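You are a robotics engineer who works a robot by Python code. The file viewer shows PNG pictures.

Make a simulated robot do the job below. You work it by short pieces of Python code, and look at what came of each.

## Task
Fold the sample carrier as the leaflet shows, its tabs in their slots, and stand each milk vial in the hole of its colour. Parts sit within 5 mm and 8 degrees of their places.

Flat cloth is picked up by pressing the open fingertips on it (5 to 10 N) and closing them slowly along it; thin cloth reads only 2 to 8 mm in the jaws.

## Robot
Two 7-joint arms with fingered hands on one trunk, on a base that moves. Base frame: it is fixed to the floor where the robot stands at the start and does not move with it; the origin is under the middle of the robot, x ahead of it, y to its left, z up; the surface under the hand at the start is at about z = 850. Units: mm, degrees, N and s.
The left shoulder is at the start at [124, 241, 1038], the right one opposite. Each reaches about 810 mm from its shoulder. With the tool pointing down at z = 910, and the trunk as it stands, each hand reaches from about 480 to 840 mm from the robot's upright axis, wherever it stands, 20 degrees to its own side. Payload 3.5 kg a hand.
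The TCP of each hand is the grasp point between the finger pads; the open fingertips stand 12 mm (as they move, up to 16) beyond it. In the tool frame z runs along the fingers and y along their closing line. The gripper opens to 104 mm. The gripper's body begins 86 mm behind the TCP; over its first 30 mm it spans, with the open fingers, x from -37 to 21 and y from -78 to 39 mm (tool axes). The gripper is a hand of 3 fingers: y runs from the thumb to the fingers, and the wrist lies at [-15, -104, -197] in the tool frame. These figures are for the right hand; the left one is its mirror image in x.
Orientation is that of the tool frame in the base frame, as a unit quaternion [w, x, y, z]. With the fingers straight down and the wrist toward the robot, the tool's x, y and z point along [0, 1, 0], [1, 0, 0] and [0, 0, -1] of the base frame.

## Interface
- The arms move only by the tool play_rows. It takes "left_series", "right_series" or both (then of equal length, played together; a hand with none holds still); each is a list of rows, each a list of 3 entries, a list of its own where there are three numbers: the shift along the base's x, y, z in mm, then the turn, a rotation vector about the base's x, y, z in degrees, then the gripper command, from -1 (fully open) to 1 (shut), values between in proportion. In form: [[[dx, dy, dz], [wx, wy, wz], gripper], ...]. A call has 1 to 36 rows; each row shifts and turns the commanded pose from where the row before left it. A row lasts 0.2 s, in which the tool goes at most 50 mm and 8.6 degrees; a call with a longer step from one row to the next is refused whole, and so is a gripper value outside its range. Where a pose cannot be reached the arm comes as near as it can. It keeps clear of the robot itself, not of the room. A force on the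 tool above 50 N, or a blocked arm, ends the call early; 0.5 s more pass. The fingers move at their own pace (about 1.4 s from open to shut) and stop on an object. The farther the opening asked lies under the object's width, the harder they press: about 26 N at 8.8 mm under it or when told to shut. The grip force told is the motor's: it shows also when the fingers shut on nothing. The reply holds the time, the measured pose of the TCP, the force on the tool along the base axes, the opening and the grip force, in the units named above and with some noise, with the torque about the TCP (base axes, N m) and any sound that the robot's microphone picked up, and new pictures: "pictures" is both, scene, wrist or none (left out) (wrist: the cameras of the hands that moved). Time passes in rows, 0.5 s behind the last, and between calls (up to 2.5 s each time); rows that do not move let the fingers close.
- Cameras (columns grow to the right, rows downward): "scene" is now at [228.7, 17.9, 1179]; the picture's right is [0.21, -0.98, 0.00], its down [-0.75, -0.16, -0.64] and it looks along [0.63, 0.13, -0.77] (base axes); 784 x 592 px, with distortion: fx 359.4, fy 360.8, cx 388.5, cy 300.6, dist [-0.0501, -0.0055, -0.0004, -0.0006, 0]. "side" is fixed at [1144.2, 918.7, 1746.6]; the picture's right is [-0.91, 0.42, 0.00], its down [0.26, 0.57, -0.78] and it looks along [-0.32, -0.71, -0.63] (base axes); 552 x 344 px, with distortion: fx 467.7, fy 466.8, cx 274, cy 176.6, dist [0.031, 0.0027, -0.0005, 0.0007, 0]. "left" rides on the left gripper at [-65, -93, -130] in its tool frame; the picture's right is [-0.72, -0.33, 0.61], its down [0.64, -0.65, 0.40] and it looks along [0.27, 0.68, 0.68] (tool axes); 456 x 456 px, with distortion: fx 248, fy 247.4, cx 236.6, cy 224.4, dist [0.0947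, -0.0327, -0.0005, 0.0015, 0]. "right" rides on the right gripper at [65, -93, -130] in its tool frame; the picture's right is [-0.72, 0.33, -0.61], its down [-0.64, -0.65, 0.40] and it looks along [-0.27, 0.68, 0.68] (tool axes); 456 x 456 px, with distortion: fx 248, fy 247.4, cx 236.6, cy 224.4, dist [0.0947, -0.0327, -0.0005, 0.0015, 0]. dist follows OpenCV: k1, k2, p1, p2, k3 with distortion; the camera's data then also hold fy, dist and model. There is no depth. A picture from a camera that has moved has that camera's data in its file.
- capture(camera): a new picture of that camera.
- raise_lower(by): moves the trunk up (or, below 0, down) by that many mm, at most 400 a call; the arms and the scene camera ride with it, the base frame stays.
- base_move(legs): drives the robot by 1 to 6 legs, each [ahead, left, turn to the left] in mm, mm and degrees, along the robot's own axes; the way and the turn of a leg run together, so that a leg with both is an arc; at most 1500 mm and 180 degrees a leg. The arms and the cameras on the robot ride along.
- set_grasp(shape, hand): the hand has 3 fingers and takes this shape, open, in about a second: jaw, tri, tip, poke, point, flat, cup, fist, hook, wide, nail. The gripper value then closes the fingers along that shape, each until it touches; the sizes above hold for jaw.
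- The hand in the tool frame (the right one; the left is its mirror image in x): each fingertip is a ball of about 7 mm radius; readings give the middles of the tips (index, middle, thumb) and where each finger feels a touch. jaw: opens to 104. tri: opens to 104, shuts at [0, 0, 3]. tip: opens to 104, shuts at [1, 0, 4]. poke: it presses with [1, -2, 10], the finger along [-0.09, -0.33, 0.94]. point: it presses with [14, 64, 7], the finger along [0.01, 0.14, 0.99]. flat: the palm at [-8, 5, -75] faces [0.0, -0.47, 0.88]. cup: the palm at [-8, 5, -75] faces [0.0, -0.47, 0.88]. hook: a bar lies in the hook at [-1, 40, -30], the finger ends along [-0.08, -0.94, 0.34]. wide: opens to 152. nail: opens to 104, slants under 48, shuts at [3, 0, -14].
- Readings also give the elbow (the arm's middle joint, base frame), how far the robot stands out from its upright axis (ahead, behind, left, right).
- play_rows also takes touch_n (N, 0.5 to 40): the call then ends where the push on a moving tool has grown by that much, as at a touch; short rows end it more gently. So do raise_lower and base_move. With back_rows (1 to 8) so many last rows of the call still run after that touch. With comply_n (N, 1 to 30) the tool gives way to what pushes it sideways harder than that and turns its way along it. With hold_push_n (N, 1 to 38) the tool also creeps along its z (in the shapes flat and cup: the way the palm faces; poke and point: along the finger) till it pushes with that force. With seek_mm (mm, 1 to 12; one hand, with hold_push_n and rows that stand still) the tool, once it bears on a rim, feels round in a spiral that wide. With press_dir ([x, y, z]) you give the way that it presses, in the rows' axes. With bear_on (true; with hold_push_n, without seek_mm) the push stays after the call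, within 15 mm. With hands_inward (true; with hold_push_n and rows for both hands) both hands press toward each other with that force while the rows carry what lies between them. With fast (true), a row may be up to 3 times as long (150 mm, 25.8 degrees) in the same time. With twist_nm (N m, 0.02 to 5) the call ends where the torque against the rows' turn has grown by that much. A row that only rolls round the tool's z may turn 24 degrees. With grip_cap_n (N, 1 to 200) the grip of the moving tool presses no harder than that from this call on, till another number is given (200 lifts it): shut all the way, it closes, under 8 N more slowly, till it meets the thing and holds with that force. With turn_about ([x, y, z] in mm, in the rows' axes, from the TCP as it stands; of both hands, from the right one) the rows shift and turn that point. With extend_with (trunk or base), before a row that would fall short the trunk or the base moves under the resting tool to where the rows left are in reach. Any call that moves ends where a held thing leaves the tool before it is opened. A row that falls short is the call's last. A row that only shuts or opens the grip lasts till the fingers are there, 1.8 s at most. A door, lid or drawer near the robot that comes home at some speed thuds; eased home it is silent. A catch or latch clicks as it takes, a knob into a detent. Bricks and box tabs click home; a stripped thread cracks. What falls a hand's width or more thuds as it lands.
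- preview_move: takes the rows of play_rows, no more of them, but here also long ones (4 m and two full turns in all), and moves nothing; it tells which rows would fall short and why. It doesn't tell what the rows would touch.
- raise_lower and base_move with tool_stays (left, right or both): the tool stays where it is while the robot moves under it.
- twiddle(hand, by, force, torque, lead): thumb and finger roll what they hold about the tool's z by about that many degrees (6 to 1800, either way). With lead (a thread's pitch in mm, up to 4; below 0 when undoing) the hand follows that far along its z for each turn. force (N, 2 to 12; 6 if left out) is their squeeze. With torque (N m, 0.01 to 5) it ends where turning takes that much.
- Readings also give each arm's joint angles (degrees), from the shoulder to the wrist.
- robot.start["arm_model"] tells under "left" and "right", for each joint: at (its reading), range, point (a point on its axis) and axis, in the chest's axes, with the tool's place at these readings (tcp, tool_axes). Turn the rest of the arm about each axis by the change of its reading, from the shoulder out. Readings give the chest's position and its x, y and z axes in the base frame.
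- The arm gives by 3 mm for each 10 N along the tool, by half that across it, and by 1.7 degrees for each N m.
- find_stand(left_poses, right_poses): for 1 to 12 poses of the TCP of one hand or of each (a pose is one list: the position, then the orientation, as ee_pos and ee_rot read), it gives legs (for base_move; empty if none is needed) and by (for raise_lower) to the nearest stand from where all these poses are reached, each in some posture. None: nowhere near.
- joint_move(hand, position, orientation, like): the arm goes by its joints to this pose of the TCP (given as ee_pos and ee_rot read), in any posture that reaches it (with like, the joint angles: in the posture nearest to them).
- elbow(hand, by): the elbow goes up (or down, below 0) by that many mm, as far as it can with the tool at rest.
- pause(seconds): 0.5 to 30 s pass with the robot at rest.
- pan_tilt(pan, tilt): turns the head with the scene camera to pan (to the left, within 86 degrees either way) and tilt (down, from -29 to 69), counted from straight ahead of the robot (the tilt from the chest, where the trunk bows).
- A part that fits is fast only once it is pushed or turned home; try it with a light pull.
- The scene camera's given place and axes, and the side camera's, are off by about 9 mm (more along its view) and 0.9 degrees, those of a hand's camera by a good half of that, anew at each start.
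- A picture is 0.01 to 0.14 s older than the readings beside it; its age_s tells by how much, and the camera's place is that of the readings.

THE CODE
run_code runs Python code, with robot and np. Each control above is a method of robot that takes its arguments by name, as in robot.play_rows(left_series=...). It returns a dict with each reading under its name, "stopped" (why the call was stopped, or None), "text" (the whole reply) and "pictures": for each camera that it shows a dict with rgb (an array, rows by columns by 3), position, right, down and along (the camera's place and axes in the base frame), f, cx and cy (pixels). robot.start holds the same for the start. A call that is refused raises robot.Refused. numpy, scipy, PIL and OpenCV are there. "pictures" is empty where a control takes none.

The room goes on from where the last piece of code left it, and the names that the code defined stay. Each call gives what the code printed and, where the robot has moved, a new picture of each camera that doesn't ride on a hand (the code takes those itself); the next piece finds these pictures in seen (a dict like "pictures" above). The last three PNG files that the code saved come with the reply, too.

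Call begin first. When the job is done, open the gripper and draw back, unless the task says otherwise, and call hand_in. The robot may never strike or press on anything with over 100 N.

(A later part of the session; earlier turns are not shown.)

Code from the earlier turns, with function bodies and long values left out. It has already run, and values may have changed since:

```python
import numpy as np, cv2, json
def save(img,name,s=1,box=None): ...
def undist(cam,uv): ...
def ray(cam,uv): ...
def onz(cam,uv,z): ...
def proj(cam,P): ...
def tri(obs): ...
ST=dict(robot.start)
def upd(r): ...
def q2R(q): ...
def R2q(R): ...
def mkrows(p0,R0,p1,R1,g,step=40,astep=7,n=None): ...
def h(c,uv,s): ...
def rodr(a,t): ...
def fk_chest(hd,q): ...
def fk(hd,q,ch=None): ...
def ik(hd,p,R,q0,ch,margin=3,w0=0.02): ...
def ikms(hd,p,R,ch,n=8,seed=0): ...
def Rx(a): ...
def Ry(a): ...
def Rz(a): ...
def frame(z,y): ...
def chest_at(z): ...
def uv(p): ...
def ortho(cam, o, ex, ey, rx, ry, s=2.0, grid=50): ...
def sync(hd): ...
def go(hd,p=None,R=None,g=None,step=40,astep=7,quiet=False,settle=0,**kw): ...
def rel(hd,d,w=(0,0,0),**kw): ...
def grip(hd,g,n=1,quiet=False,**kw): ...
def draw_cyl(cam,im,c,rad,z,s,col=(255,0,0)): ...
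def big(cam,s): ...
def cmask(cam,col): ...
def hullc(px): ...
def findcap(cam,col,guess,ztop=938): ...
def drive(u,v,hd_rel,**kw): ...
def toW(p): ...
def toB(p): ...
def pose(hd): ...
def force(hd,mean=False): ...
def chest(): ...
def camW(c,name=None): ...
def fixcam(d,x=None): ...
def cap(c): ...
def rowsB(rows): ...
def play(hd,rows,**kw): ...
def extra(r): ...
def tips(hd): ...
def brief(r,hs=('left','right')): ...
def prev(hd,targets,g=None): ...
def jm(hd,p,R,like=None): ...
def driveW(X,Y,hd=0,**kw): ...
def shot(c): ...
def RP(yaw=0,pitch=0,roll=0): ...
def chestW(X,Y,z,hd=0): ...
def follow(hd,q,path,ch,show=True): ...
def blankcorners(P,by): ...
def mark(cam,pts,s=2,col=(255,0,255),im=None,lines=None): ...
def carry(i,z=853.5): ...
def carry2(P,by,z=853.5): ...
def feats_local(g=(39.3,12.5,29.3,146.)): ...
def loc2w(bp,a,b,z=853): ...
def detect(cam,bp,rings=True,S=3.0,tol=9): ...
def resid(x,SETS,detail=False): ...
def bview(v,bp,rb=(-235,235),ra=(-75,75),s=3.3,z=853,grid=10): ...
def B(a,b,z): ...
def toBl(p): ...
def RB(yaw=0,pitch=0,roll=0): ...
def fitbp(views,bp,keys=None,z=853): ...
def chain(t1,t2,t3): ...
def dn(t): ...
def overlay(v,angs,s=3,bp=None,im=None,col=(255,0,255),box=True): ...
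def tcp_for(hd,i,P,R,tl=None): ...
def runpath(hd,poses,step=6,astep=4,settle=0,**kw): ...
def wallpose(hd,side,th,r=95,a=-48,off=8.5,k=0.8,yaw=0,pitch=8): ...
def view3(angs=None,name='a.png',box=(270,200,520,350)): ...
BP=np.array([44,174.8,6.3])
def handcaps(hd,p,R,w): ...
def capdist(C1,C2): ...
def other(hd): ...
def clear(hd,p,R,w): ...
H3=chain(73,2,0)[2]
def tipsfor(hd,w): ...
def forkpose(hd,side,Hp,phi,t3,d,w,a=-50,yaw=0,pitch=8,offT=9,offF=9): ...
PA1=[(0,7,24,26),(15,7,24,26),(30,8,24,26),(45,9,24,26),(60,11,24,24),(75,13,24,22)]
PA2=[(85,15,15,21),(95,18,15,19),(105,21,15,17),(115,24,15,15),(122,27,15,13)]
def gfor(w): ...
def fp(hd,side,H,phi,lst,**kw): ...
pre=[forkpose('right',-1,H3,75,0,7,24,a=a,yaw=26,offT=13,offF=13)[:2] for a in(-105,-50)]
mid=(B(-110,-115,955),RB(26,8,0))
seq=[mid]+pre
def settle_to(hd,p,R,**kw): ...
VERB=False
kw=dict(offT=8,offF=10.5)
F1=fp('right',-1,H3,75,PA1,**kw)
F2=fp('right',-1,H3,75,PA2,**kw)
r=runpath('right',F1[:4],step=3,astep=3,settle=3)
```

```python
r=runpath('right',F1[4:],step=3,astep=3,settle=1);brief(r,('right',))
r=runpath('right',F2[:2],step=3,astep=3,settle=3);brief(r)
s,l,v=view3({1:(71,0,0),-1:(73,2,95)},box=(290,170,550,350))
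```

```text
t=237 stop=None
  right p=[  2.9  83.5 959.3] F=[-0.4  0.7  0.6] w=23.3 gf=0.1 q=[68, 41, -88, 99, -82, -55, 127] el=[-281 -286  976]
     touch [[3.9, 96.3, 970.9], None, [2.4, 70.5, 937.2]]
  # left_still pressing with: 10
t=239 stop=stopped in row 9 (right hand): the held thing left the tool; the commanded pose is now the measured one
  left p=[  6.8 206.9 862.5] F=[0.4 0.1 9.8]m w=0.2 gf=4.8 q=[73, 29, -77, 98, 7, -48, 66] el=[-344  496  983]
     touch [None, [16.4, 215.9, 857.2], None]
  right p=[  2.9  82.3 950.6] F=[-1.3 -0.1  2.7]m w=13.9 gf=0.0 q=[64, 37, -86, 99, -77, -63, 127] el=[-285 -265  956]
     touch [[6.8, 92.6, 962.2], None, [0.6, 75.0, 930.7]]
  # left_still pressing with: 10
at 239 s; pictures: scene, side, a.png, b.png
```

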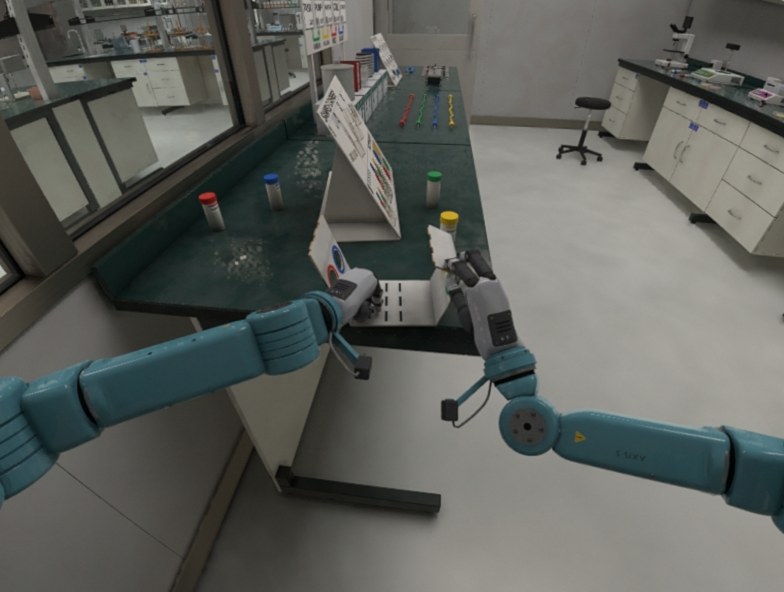

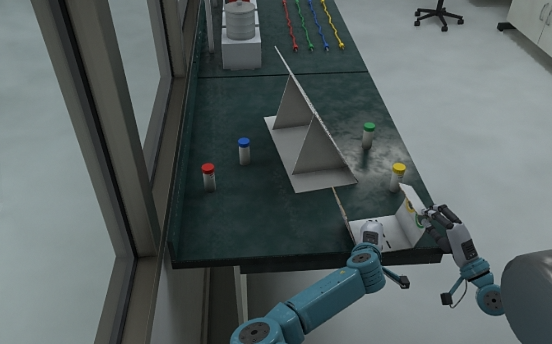

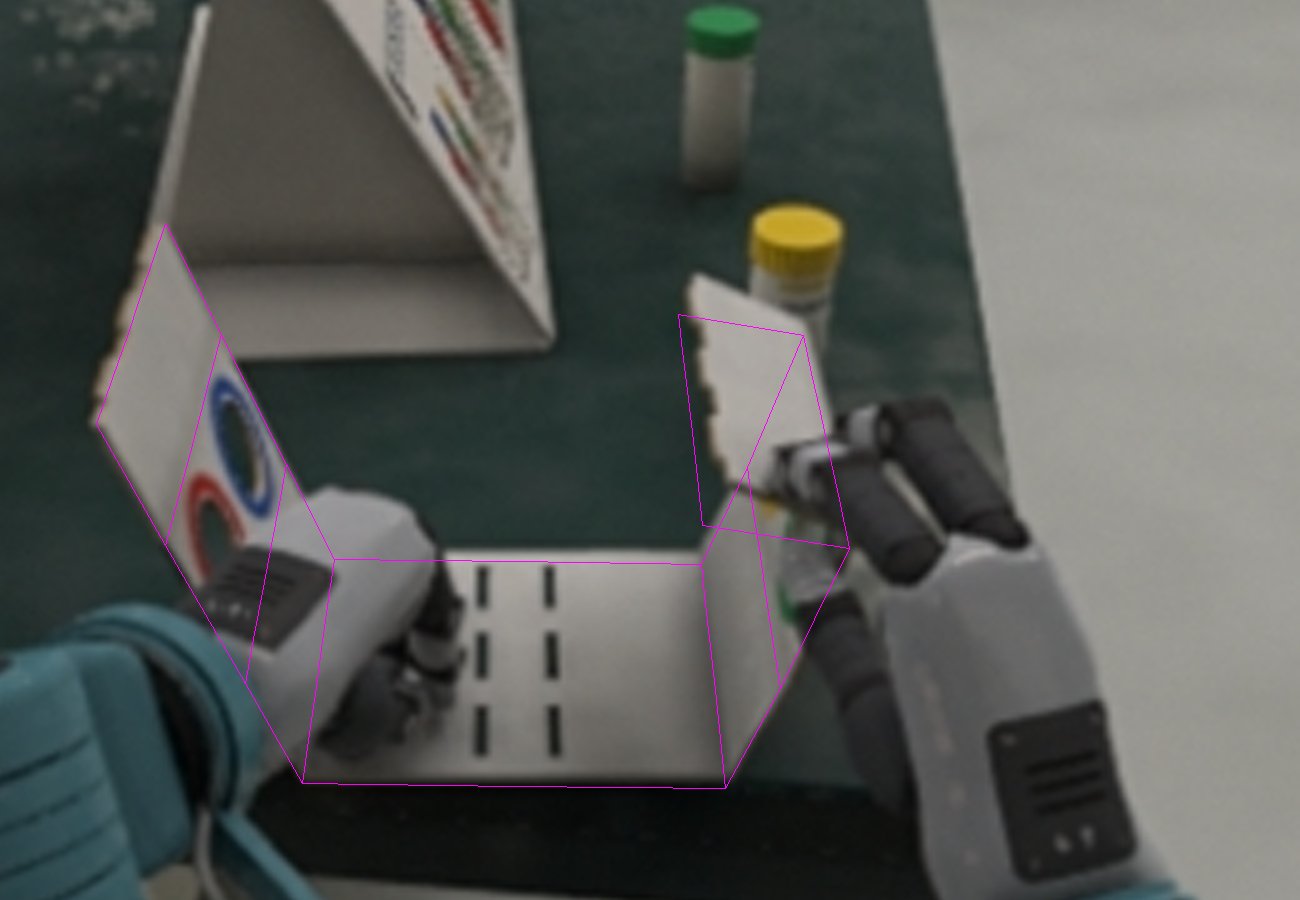

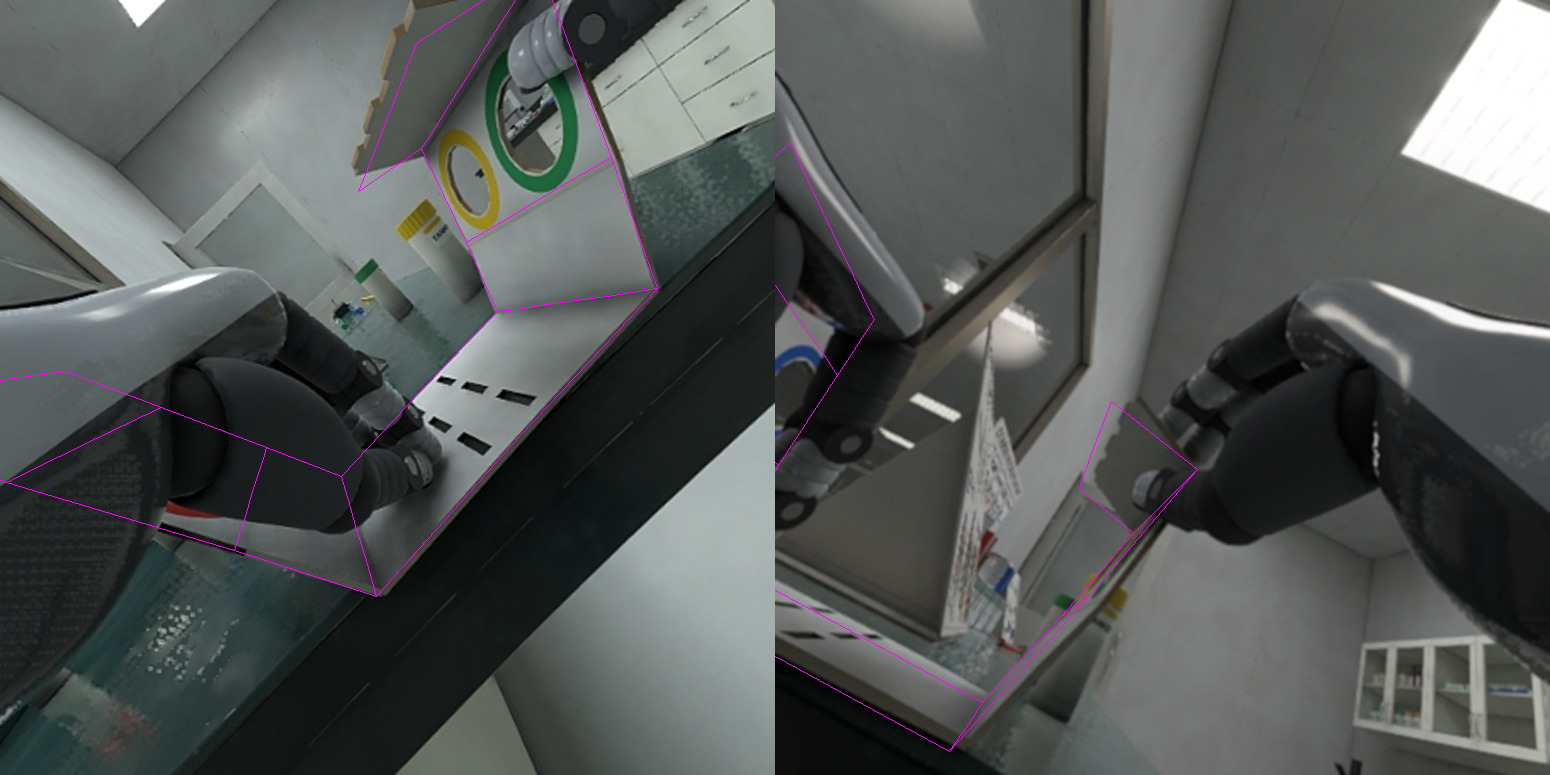

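```python
BP=fitbp([s],BP,keys='s')
print([toBl(t) for t in tips('right')])
H3=np.array([97.0,950.4])
F2=fp('right',-1,H3,75,[(95,18,15,19),(105,21,15,17),(115,24,15,15),(122,27,15,13)],offT=8,offF=9,a=-49)
print([toBl(x[0]) for x in F2],toBl(pose('right')[0]))
r=runpath('right',F2[:3],step=3,astep=3,settle=3);brief(r)
s,l,v=view3({1:(71,0,0),-1:(73,2,110)},box=(290,170,550,350))
```

```text
n [6] bp [ 47.5 174.9   7.4] res 0.1
[array([-50.7, -78.6, 965.6]), array([-47.6, -95. , 964. ]), array([-56.2, -85.6, 935.2])]
[array([-50.4, -83.3, 950.3]), array([-50.9, -80.9, 947.1]), array([-51.5, -77.7, 943.4]), array([-51.8, -75.5, 939.8])] [-56.1 -86.1 950.6]
t=242 stop=None
  left p=[  6.4 206.7 862.3] F=[-0.5 -0.4  9.6]m w=0.2 gf=5.1 q=[73, 29, -77, 98, 7, -49, 66] el=[-344  496  983]
  right p=[  6.8  92.2 945.1] F=[-0.7  0.1  2.8]m w=17.0 gf=0.1 q=[68, 40, -90, 98, -82, -53, 114] el=[-279 -279  977]
     touch [[6.3, 104.7, 949.1], None, [7.5, 75.1, 926.6]]
  # left_still pressing with: 10
at 242 s; pictures: scene, side, a.png, b.png
```

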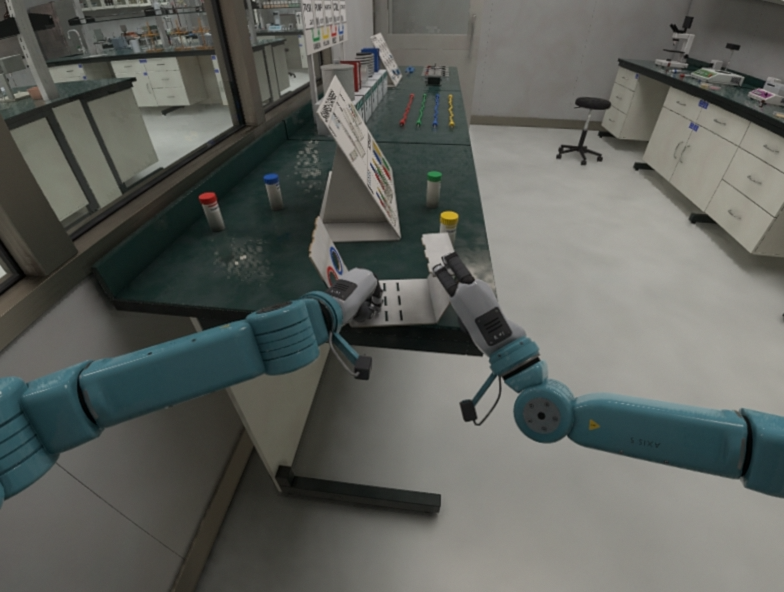

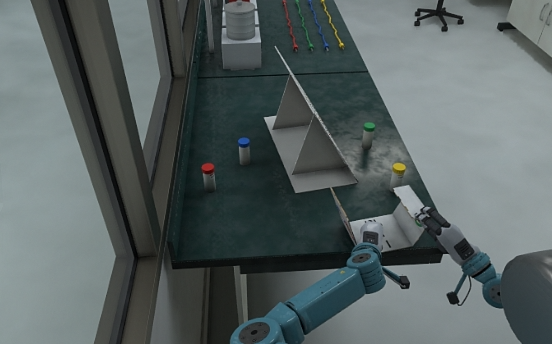

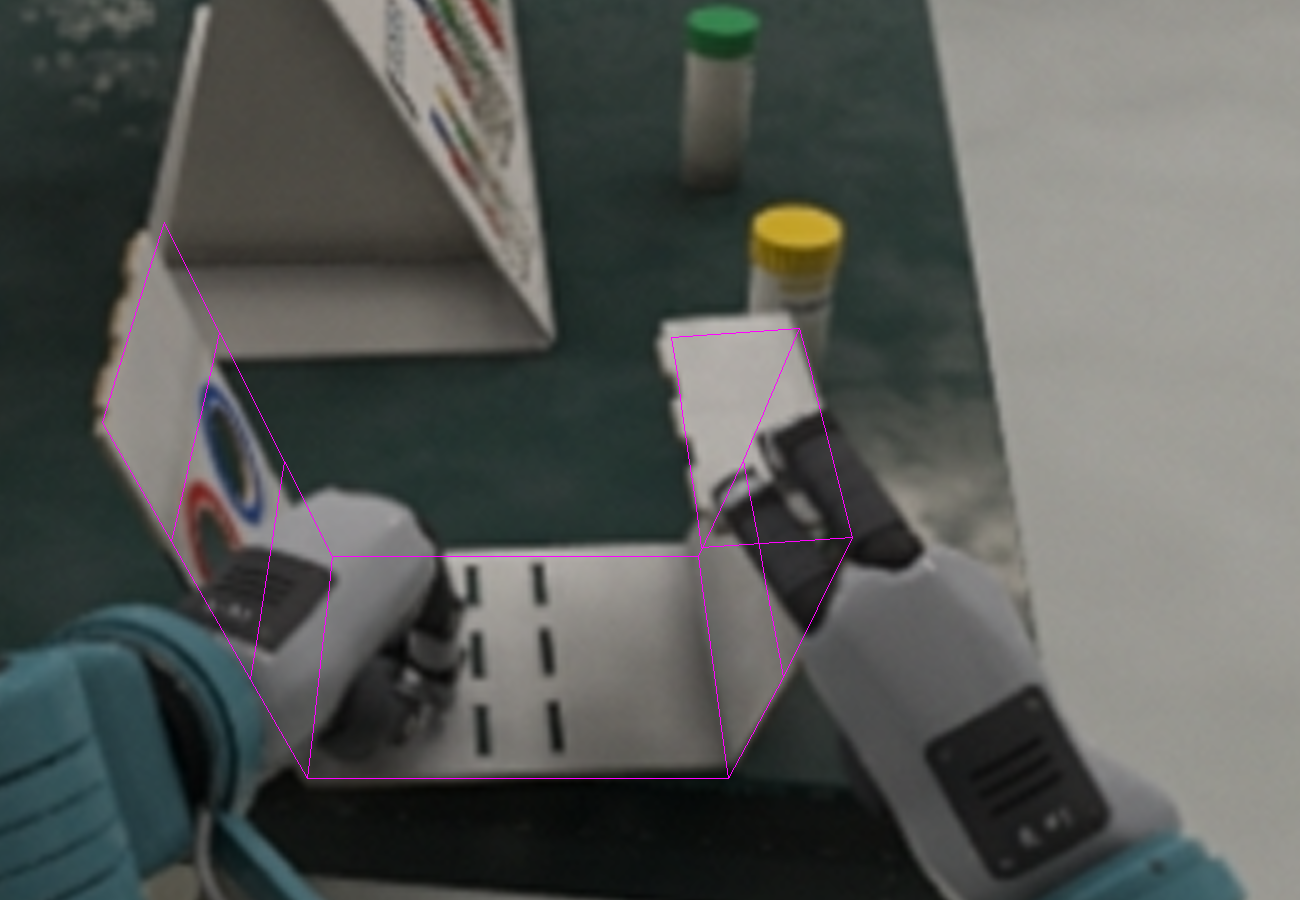

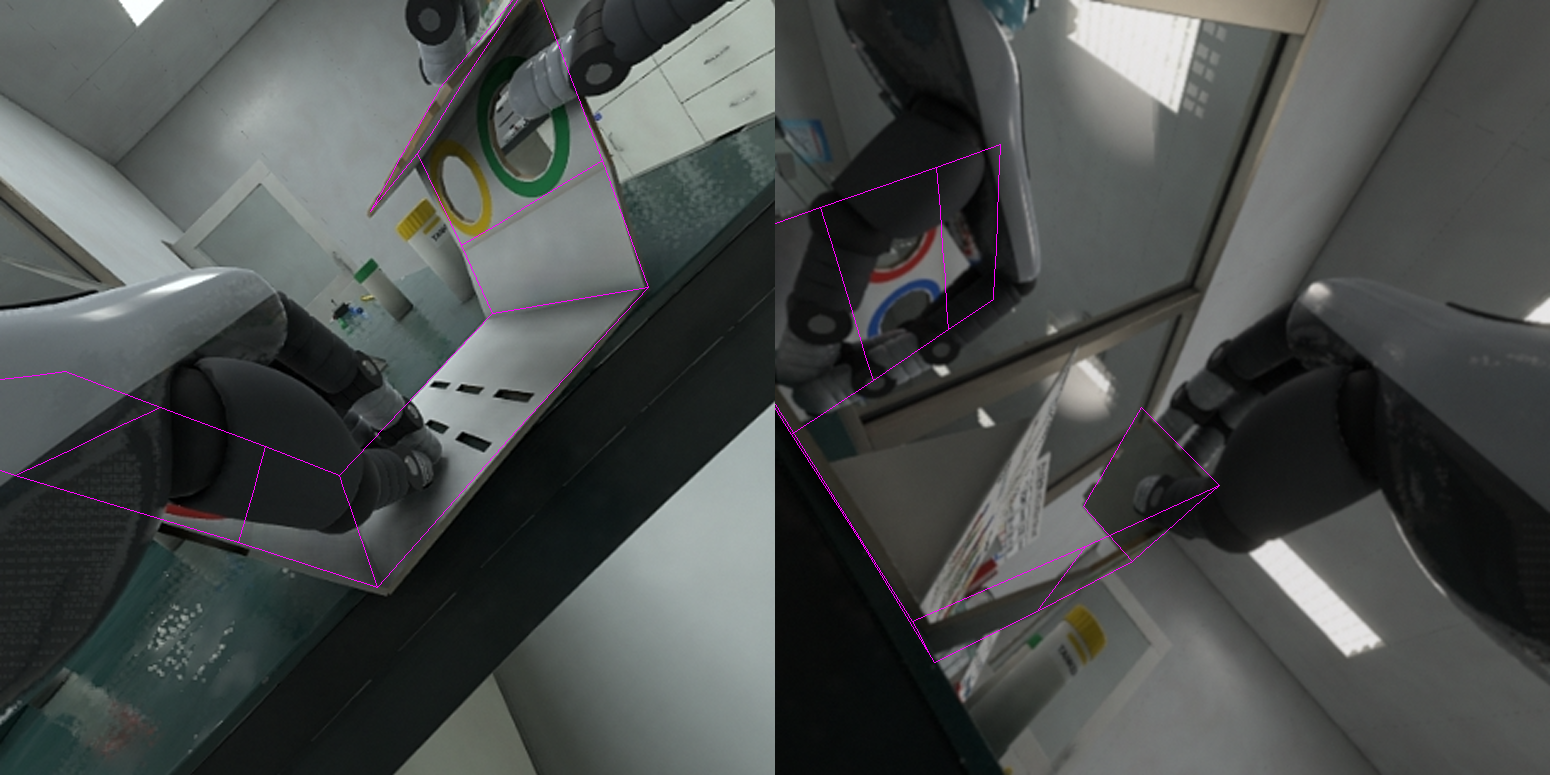

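```python
BP=fitbp([s],BP+[0,0,3],keys='s');BP=fitbp([s],BP,keys='s')
T=[toBl(t) for t in tips('right')];print(T)
athumb=T[2][0]
VERB=True
F2=fp('right',-1,H3,75,[(120,26,17,15),(127,29,17,15),(133,32,17,15)],offT=8,offF=9,a=athumb)
print([toBl(x[0]) for x in F2],toBl(pose('right')[0]))
F2=[x[:2] for x in F2]
r=runpath('right',F2[:2],step=2,astep=2,settle=3);brief(r)
s,l,v=view3({1:(71,0,0),-1:(73,2,120)},box=(290,170,550,350))
print([toBl(t) for t in tips('right')])
```

```text
n [4] bp [ 48.5 176.5  10.4] res 0.1
n [4] bp [ 48.5 176.5  10.3] res 0.1
[array([-52.1, -63.2, 955.6]), array([-49.3, -78.6, 961.8]), array([-53.4, -81.6, 929.7])]
120 26 17 rho 35 r 37 mid(22,15) ai -55 mx 5 thumb-flap 19 (76.3, 3, 4)
127 29 17 rho 42 r 41 mid(26,15) ai -57 mx 5 thumb-flap 18 (72.1, 3, 4)
133 32 17 rho 50 r 45 mid(30,16) ai -58 mx 5 thumb-flap 18 (68.3, 3, 4)
[array([-56.9, -74. , 940.8]), array([-57.5, -71.7, 936.6]), array([-58.1, -69.5, 932.2])] [-56.1 -75.5 945.1]
t=245 stop=None
  left p=[  6.5 206.8 862.3] F=[-0.5 -0.4  9.7]m w=0.2 gf=4.7 q=[73, 29, -77, 98, 7, -49, 66] el=[-344  496  983]
  right p=[  5.   94.3 937.4] F=[-0.1  0.2  1.5]m w=14.2 gf=0.0 q=[76, 43, -96, 97, -91, -42, 113] el=[-270 -293 1002]
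     touch [None, [10.8, 99.4, 949.3], None]
  # left_still pressing with: 10
[array([-55.7, -57.8, 943.5]), array([-51.6, -69.2, 955.3]), array([-53.8, -83.2, 925.8])]
at 245 s; pictures: scene, side, a.png, b.png
```

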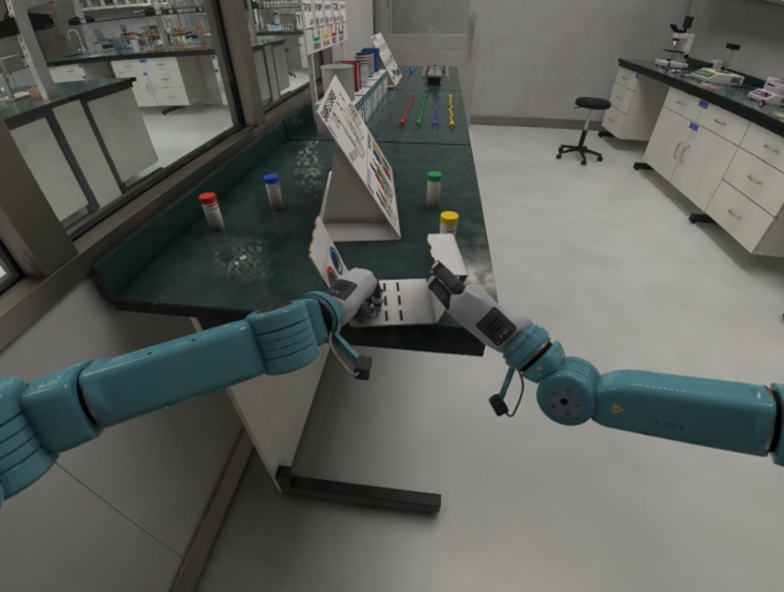

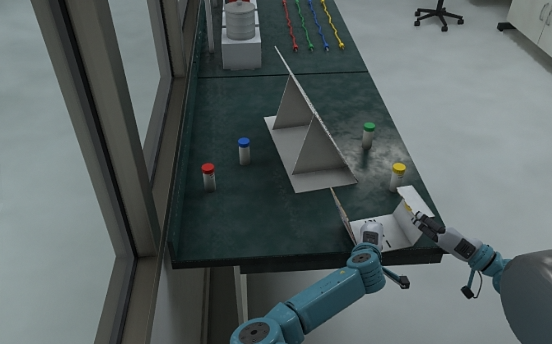

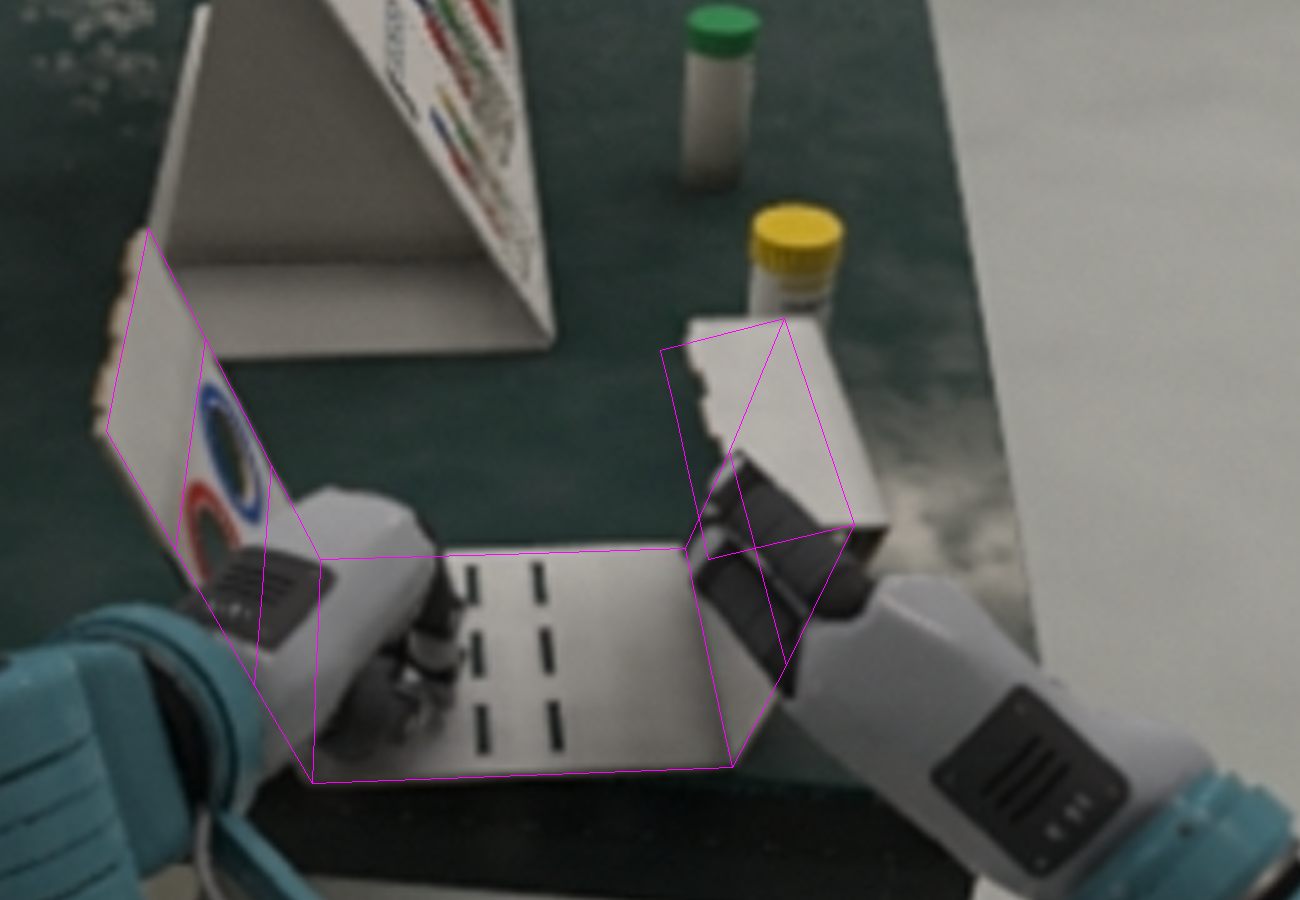

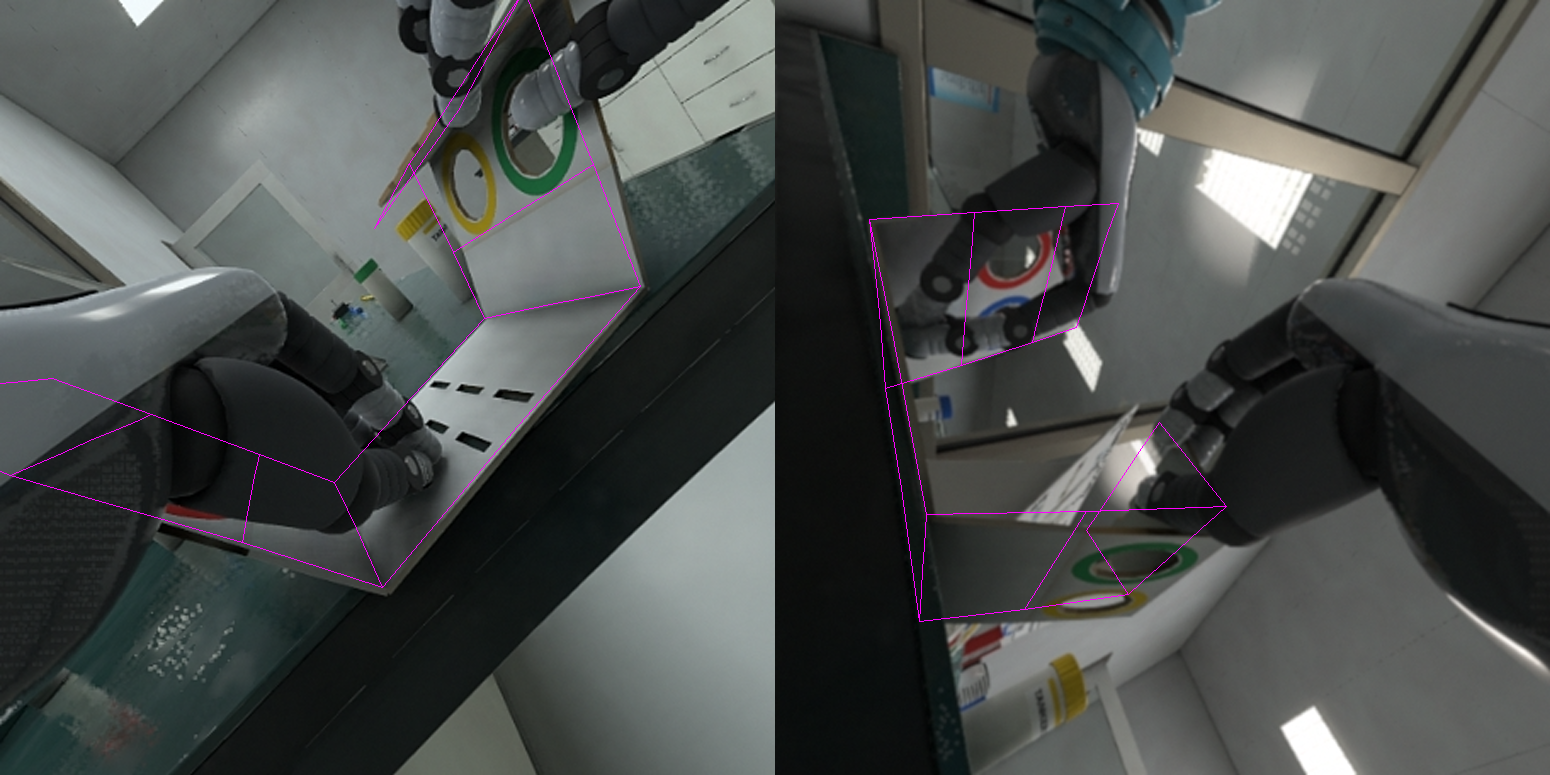

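```python
r=rel('right',[0,0,-8],step=1.5,settle=3);brief(r,('left',))
s,l,v=view3({1:(71,0,0),-1:(69,2,124)},box=(290,170,550,350))
print([toBl(t) for t in tips('right')])
```

```text
t=247 stop=None
  right p=[  4.9  95.6 930.5] F=[-0.3 -0.4  1.9]m w=13.6 gf=0.1 q=[75, 43, -96, 96, -92, -43, 114] el=[-271 -291 1001]
     touch [None, [10.9, 99.2, 942.8], None]
  # left_still pressing with: 10
t=247 stop=None
  left p=[  6.5 206.8 862.3] F=[-0.2 -0.3  9.5]m w=0.2 gf=5.1 q=[73, 29, -77, 98, 7, -49, 66] el=[-344  496  983]
  # left_still pressing with: 10
[array([-55.5, -56.5, 936.6]), array([-51.4, -68. , 948.4]), array([-53.7, -81.9, 918.9])]
at 247 s; pictures: scene, side, a.png, b.png
```

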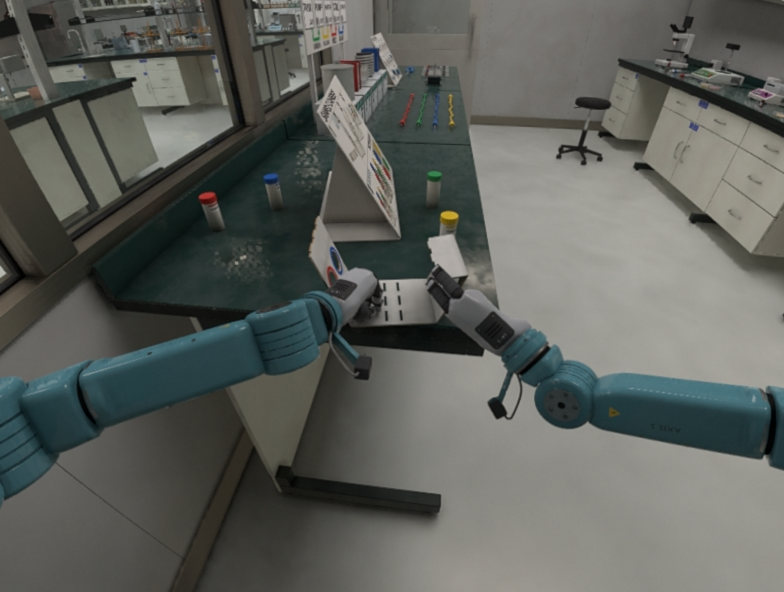

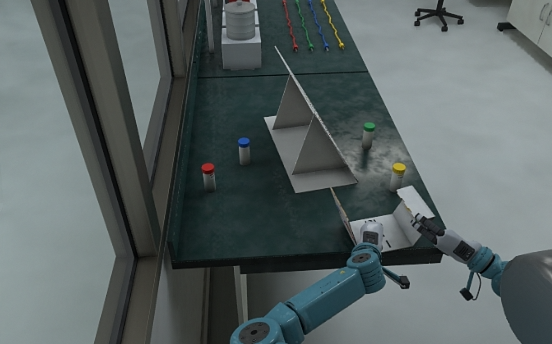

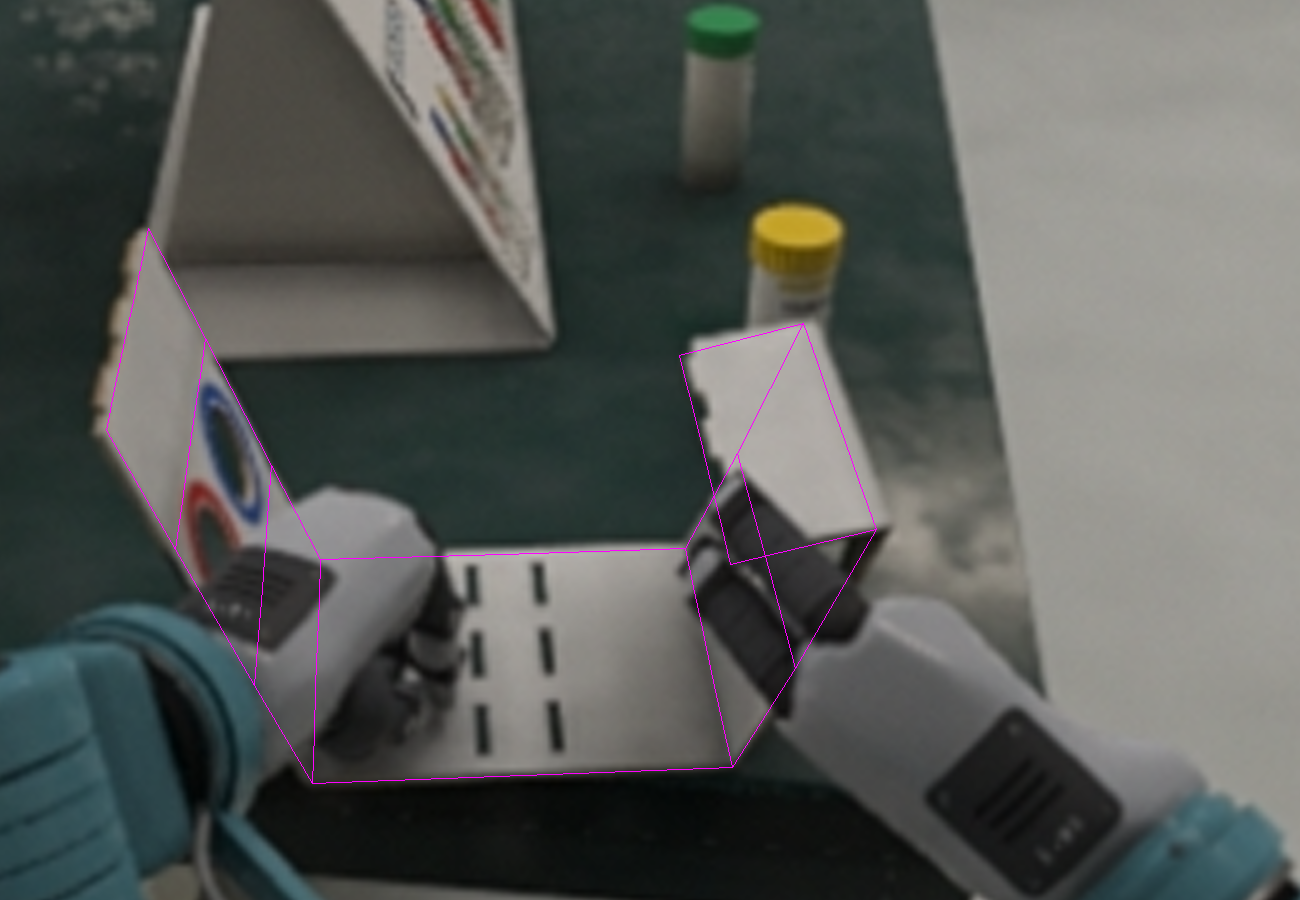

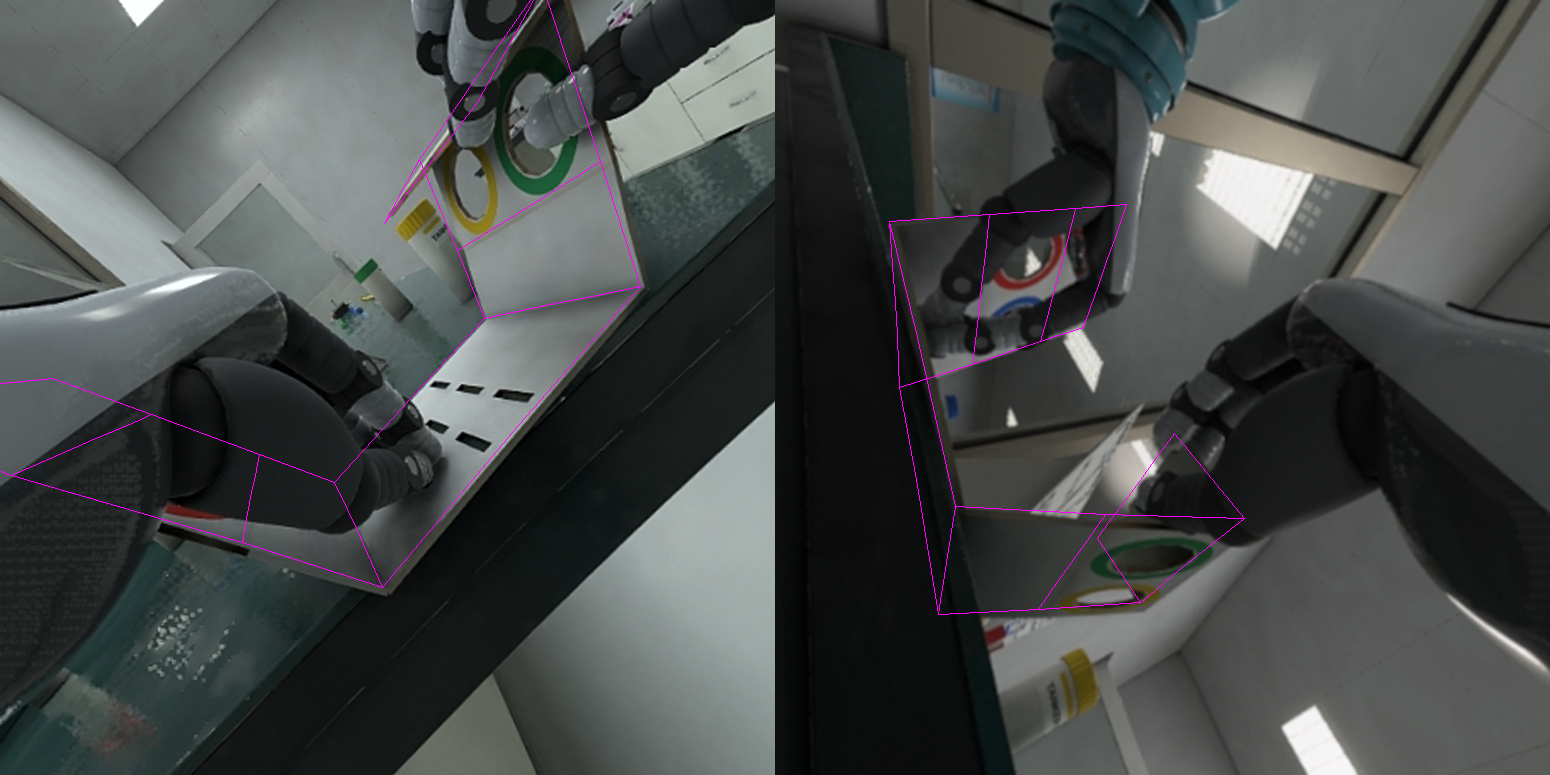

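```python
r=rel('right',[0,0,-3],step=1.5,settle=3)
r=rel('right',[0,0,26],step=3,settle=1)
print([toBl(t) for t in tips('right')])
r=rel('right',Rz(BP[2])@np.array([-45,0,4]),step=8,settle=2)
s,l,v=view3({1:(71,0,0),-1:(73,2,88)},box=(290,170,550,350))
```

```text
t=248 stop=None
  right p=[  4.4  95.  926.4] F=[-0.3 -0.3  2.3]m w=14.4 gf=0.2 q=[75, 42, -96, 96, -93, -43, 114] el=[-269 -286  999]
     touch [None, [9.6, 97.4, 938.7], [6.4, 73.0, 911.1]]
  # left_still pressing with: 10
t=250 stop=None
  right p=[  6.7  94.  952. ] F=[-0.8  0.2 -0.2] w=14.3 gf=0.1 q=[77, 44, -94, 99, -89, -40, 112] el=[-272 -298 1013]
  # left_still pressing with: 10
[array([-54. , -58.4, 958.1]), array([-49.8, -70.9, 968.8]), array([-52.2, -83.8, 940.4])]
t=252 stop=None
  right p=[-38.7  87.2 957.7] F=[-0.5 -0.1  0.2]m w=14.3 gf=0.0 q=[75, 49, -95, 111, -84, -42, 102] el=[-289 -319 1012]
  # left_still pressing with: 10
at 252 s; pictures: scene, side, a.png, b.png
```

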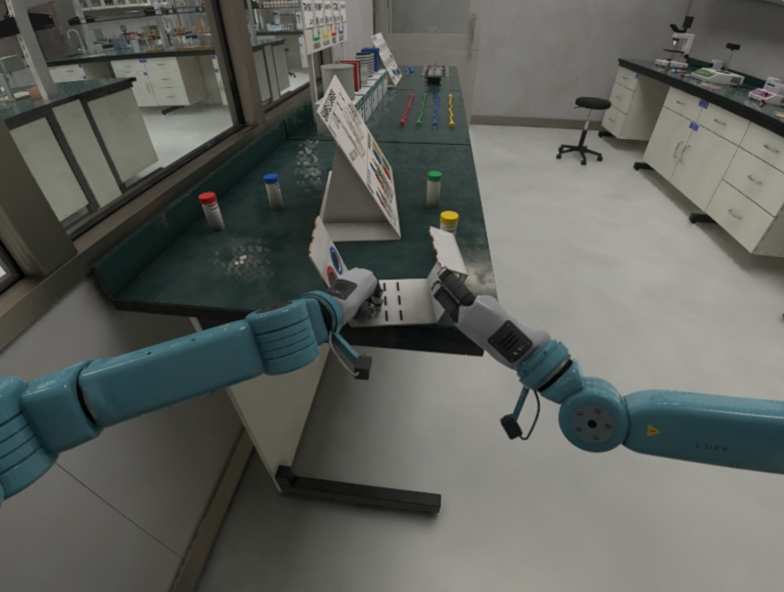

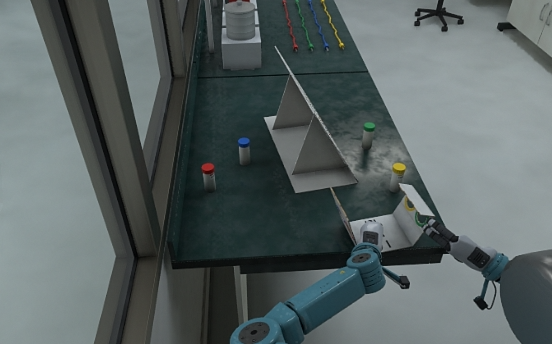

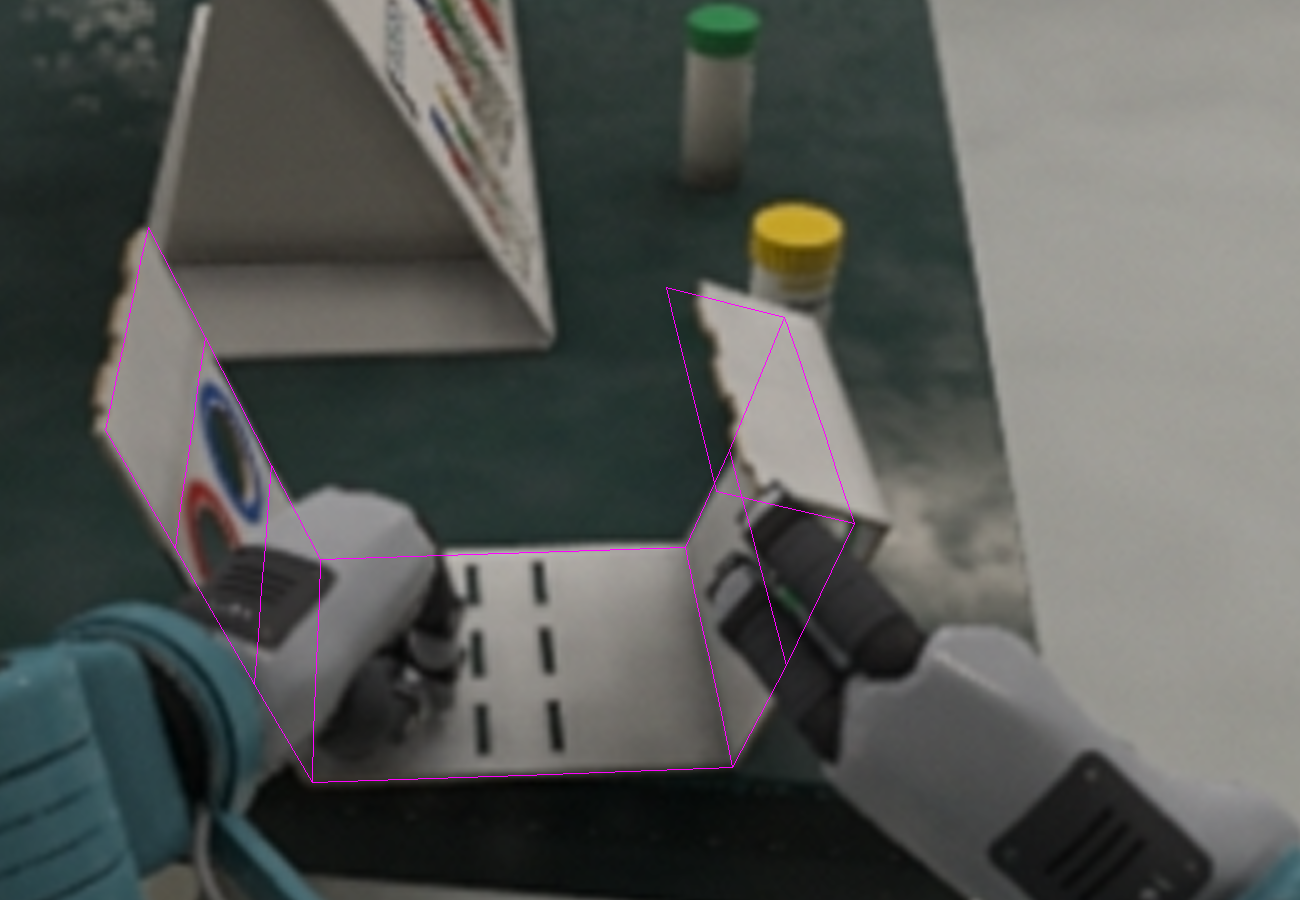

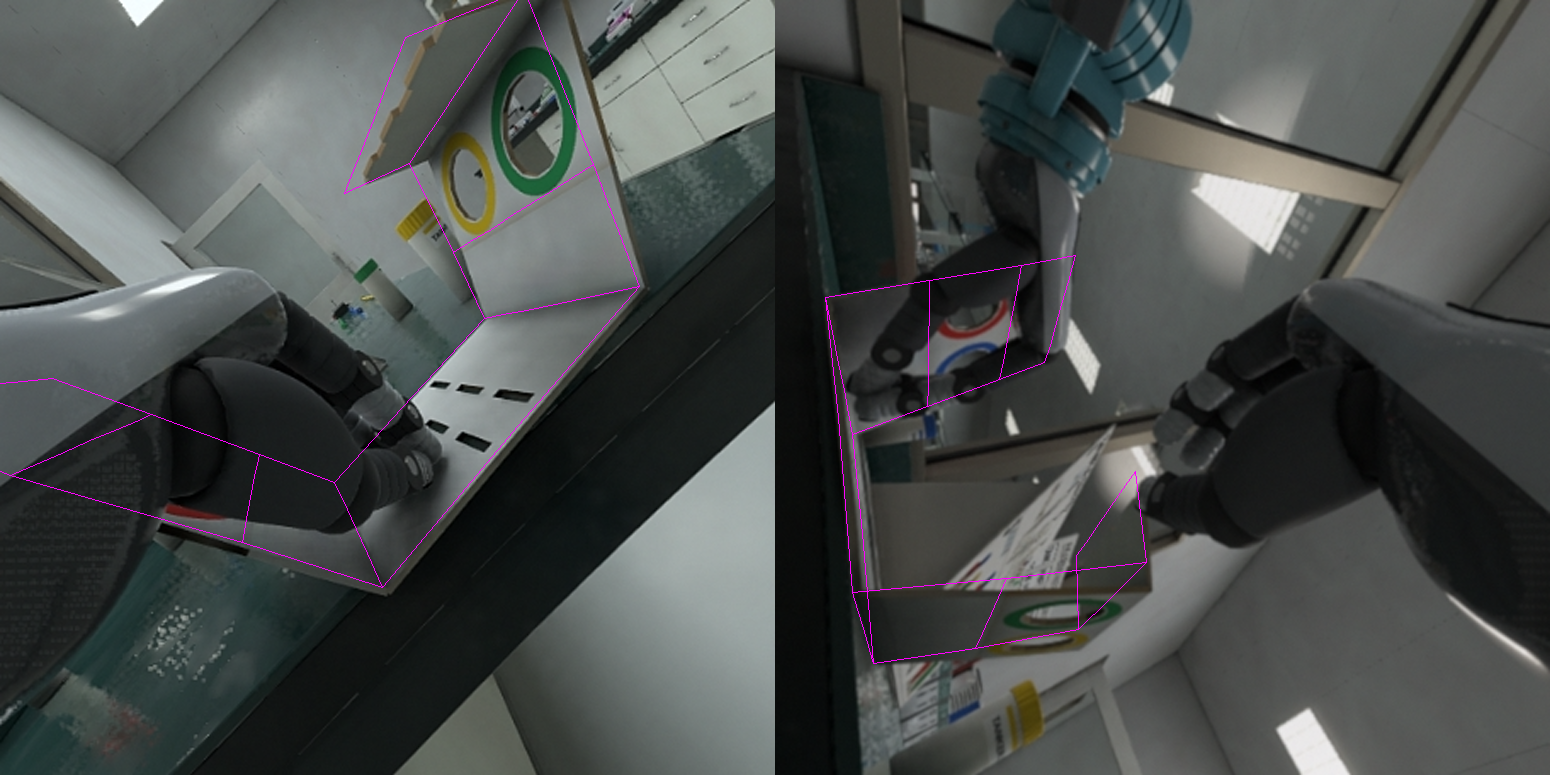

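```python
sync('left')
r=rel('left',[0,0,14],step=5,quiet=True)
r=rel('left',Rz(BP[2])@np.array([-70,0,25]),step=15)
r=go('left',B(-120,115,950),RB(-26,8,0),g=gfor(24))
s=cap('scene');BP=fitbp([s],BP,keys='s')
r=grip('right',gfor(22),quiet=True);r=grip('right',gfor(16))
def holdR(hd,side,pitch=42,yaw=0,dz=1.2):
    tl=np.array(ST[hd+'_fingertips'])
    rs=np.arange(60,100,0.5);e=[abs((RB(-yaw*side,pitch,side*x)@(tl[2]-tl[0]))[2]-dz) for x in rs]
    x=rs[int(np.argmin(e))];print('roll',x);return RB(-yaw*side,pitch,side*x)
RH2=holdR('right',-1)
T=[(B(-100,-45,910),RH2),(B(-75,-33,885),RH2),(B(-44,-33,872),RH2),(B(-44,-33,860),RH2)]
t=prev('right',T)
follow('right',np.array(ST['right_joint angles']),T,chest())
```

```text
t=255 stop=None
  left p=[-61.4 194.2 893.1] F=[ 0.1 -0.4 -0.8] w=0.2 gf=15.2 q=[72, 33, -76, 117, 7, -64, 68] el=[-354  514  985]
t=257 stop=None
  left p=[-90.4 268.5 942.9] F=[ 0.  -0.4  0.2] w=22.0 gf=0.1 q=[42, 45, -67, 113, -90, -51, 126] el=[-464  550  914]
n [6] bp [ 47.8 177.2  10.4] res 0.1
t=259 stop=None
  right p=[-39.4  86.9 957.6] F=[-0.3  0.3 -0. ]m w=16.9 gf=0.0 q=[75, 50, -95, 111, -84, -42, 102] el=[-287 -318 1010]
roll 80.5
every row is in reach
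    [132, 23, -144, 114, -19, -27, 84] e 0 0 el [-238. -204. 1236.]
    [126, 20, -142, 106, -21, -26, 85] e 0 0 el [-223. -187. 1208.]
    [121, 20, -139, 97, -24, -21, 86] e 0 0 el [-215. -182. 1184.]
    [119, 20, -139, 96, -25, -21, 86] e 0 0 el [-213. -181. 1174.]
at 259 s; pictures: scene, side
```

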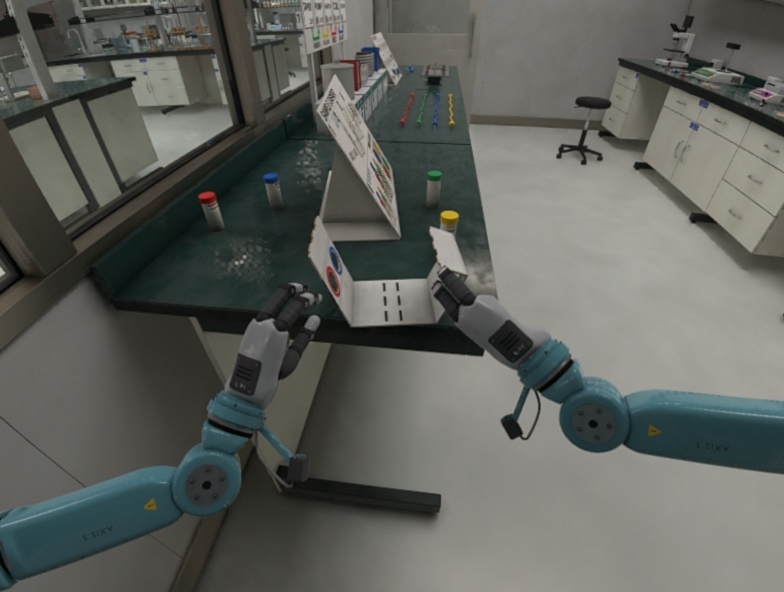

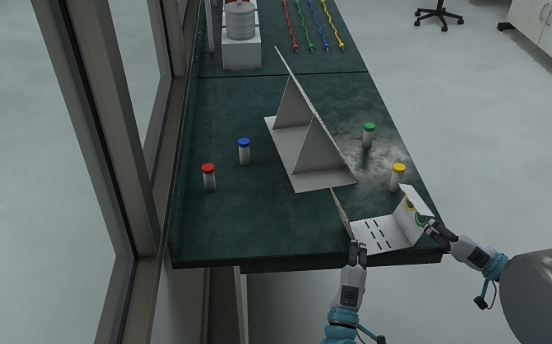

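```python
sync('left')
r=go('right',*T[0],step=20)
r=settle_to('right',*T[1],step=15)
r=settle_to('right',*T[2],step=10)
print([toBl(t) for t in tips('right')])
s,l,v=view3({1:(71,0,0),-1:(68,2,87)},box=(290,170,550,350))
```

```text
t=261 stop=None
  right p=[-42.2 113.7 910.8] F=[ 0.3 -0.3  0.3] w=15.4 gf=0.0 q=[122, 33, -130, 114, 2, -25, 52] el=[-235 -248 1186]
t=263 stop=None
  right p=[-19.8 131.  886.7] F=[-0.1  0.1  0.1]m w=15.4 gf=0.0 q=[116, 29, -127, 106, 0, -23, 52] el=[-220 -224 1165]
t=264 stop=None
  right p=[ 11.1 137.4 871.8] F=[-0.1 -0.2 -0.3]m w=15.4 gf=0.2 q=[112, 27, -125, 96, -1, -18, 52] el=[-216 -212 1144]
[array([-42.3, -16.2, 865.9]), array([-31.9, -19.7, 878.3]), array([-42.8, -47.4, 868.4])]
at 264 s; pictures: scene, side, a.png, b.png
```

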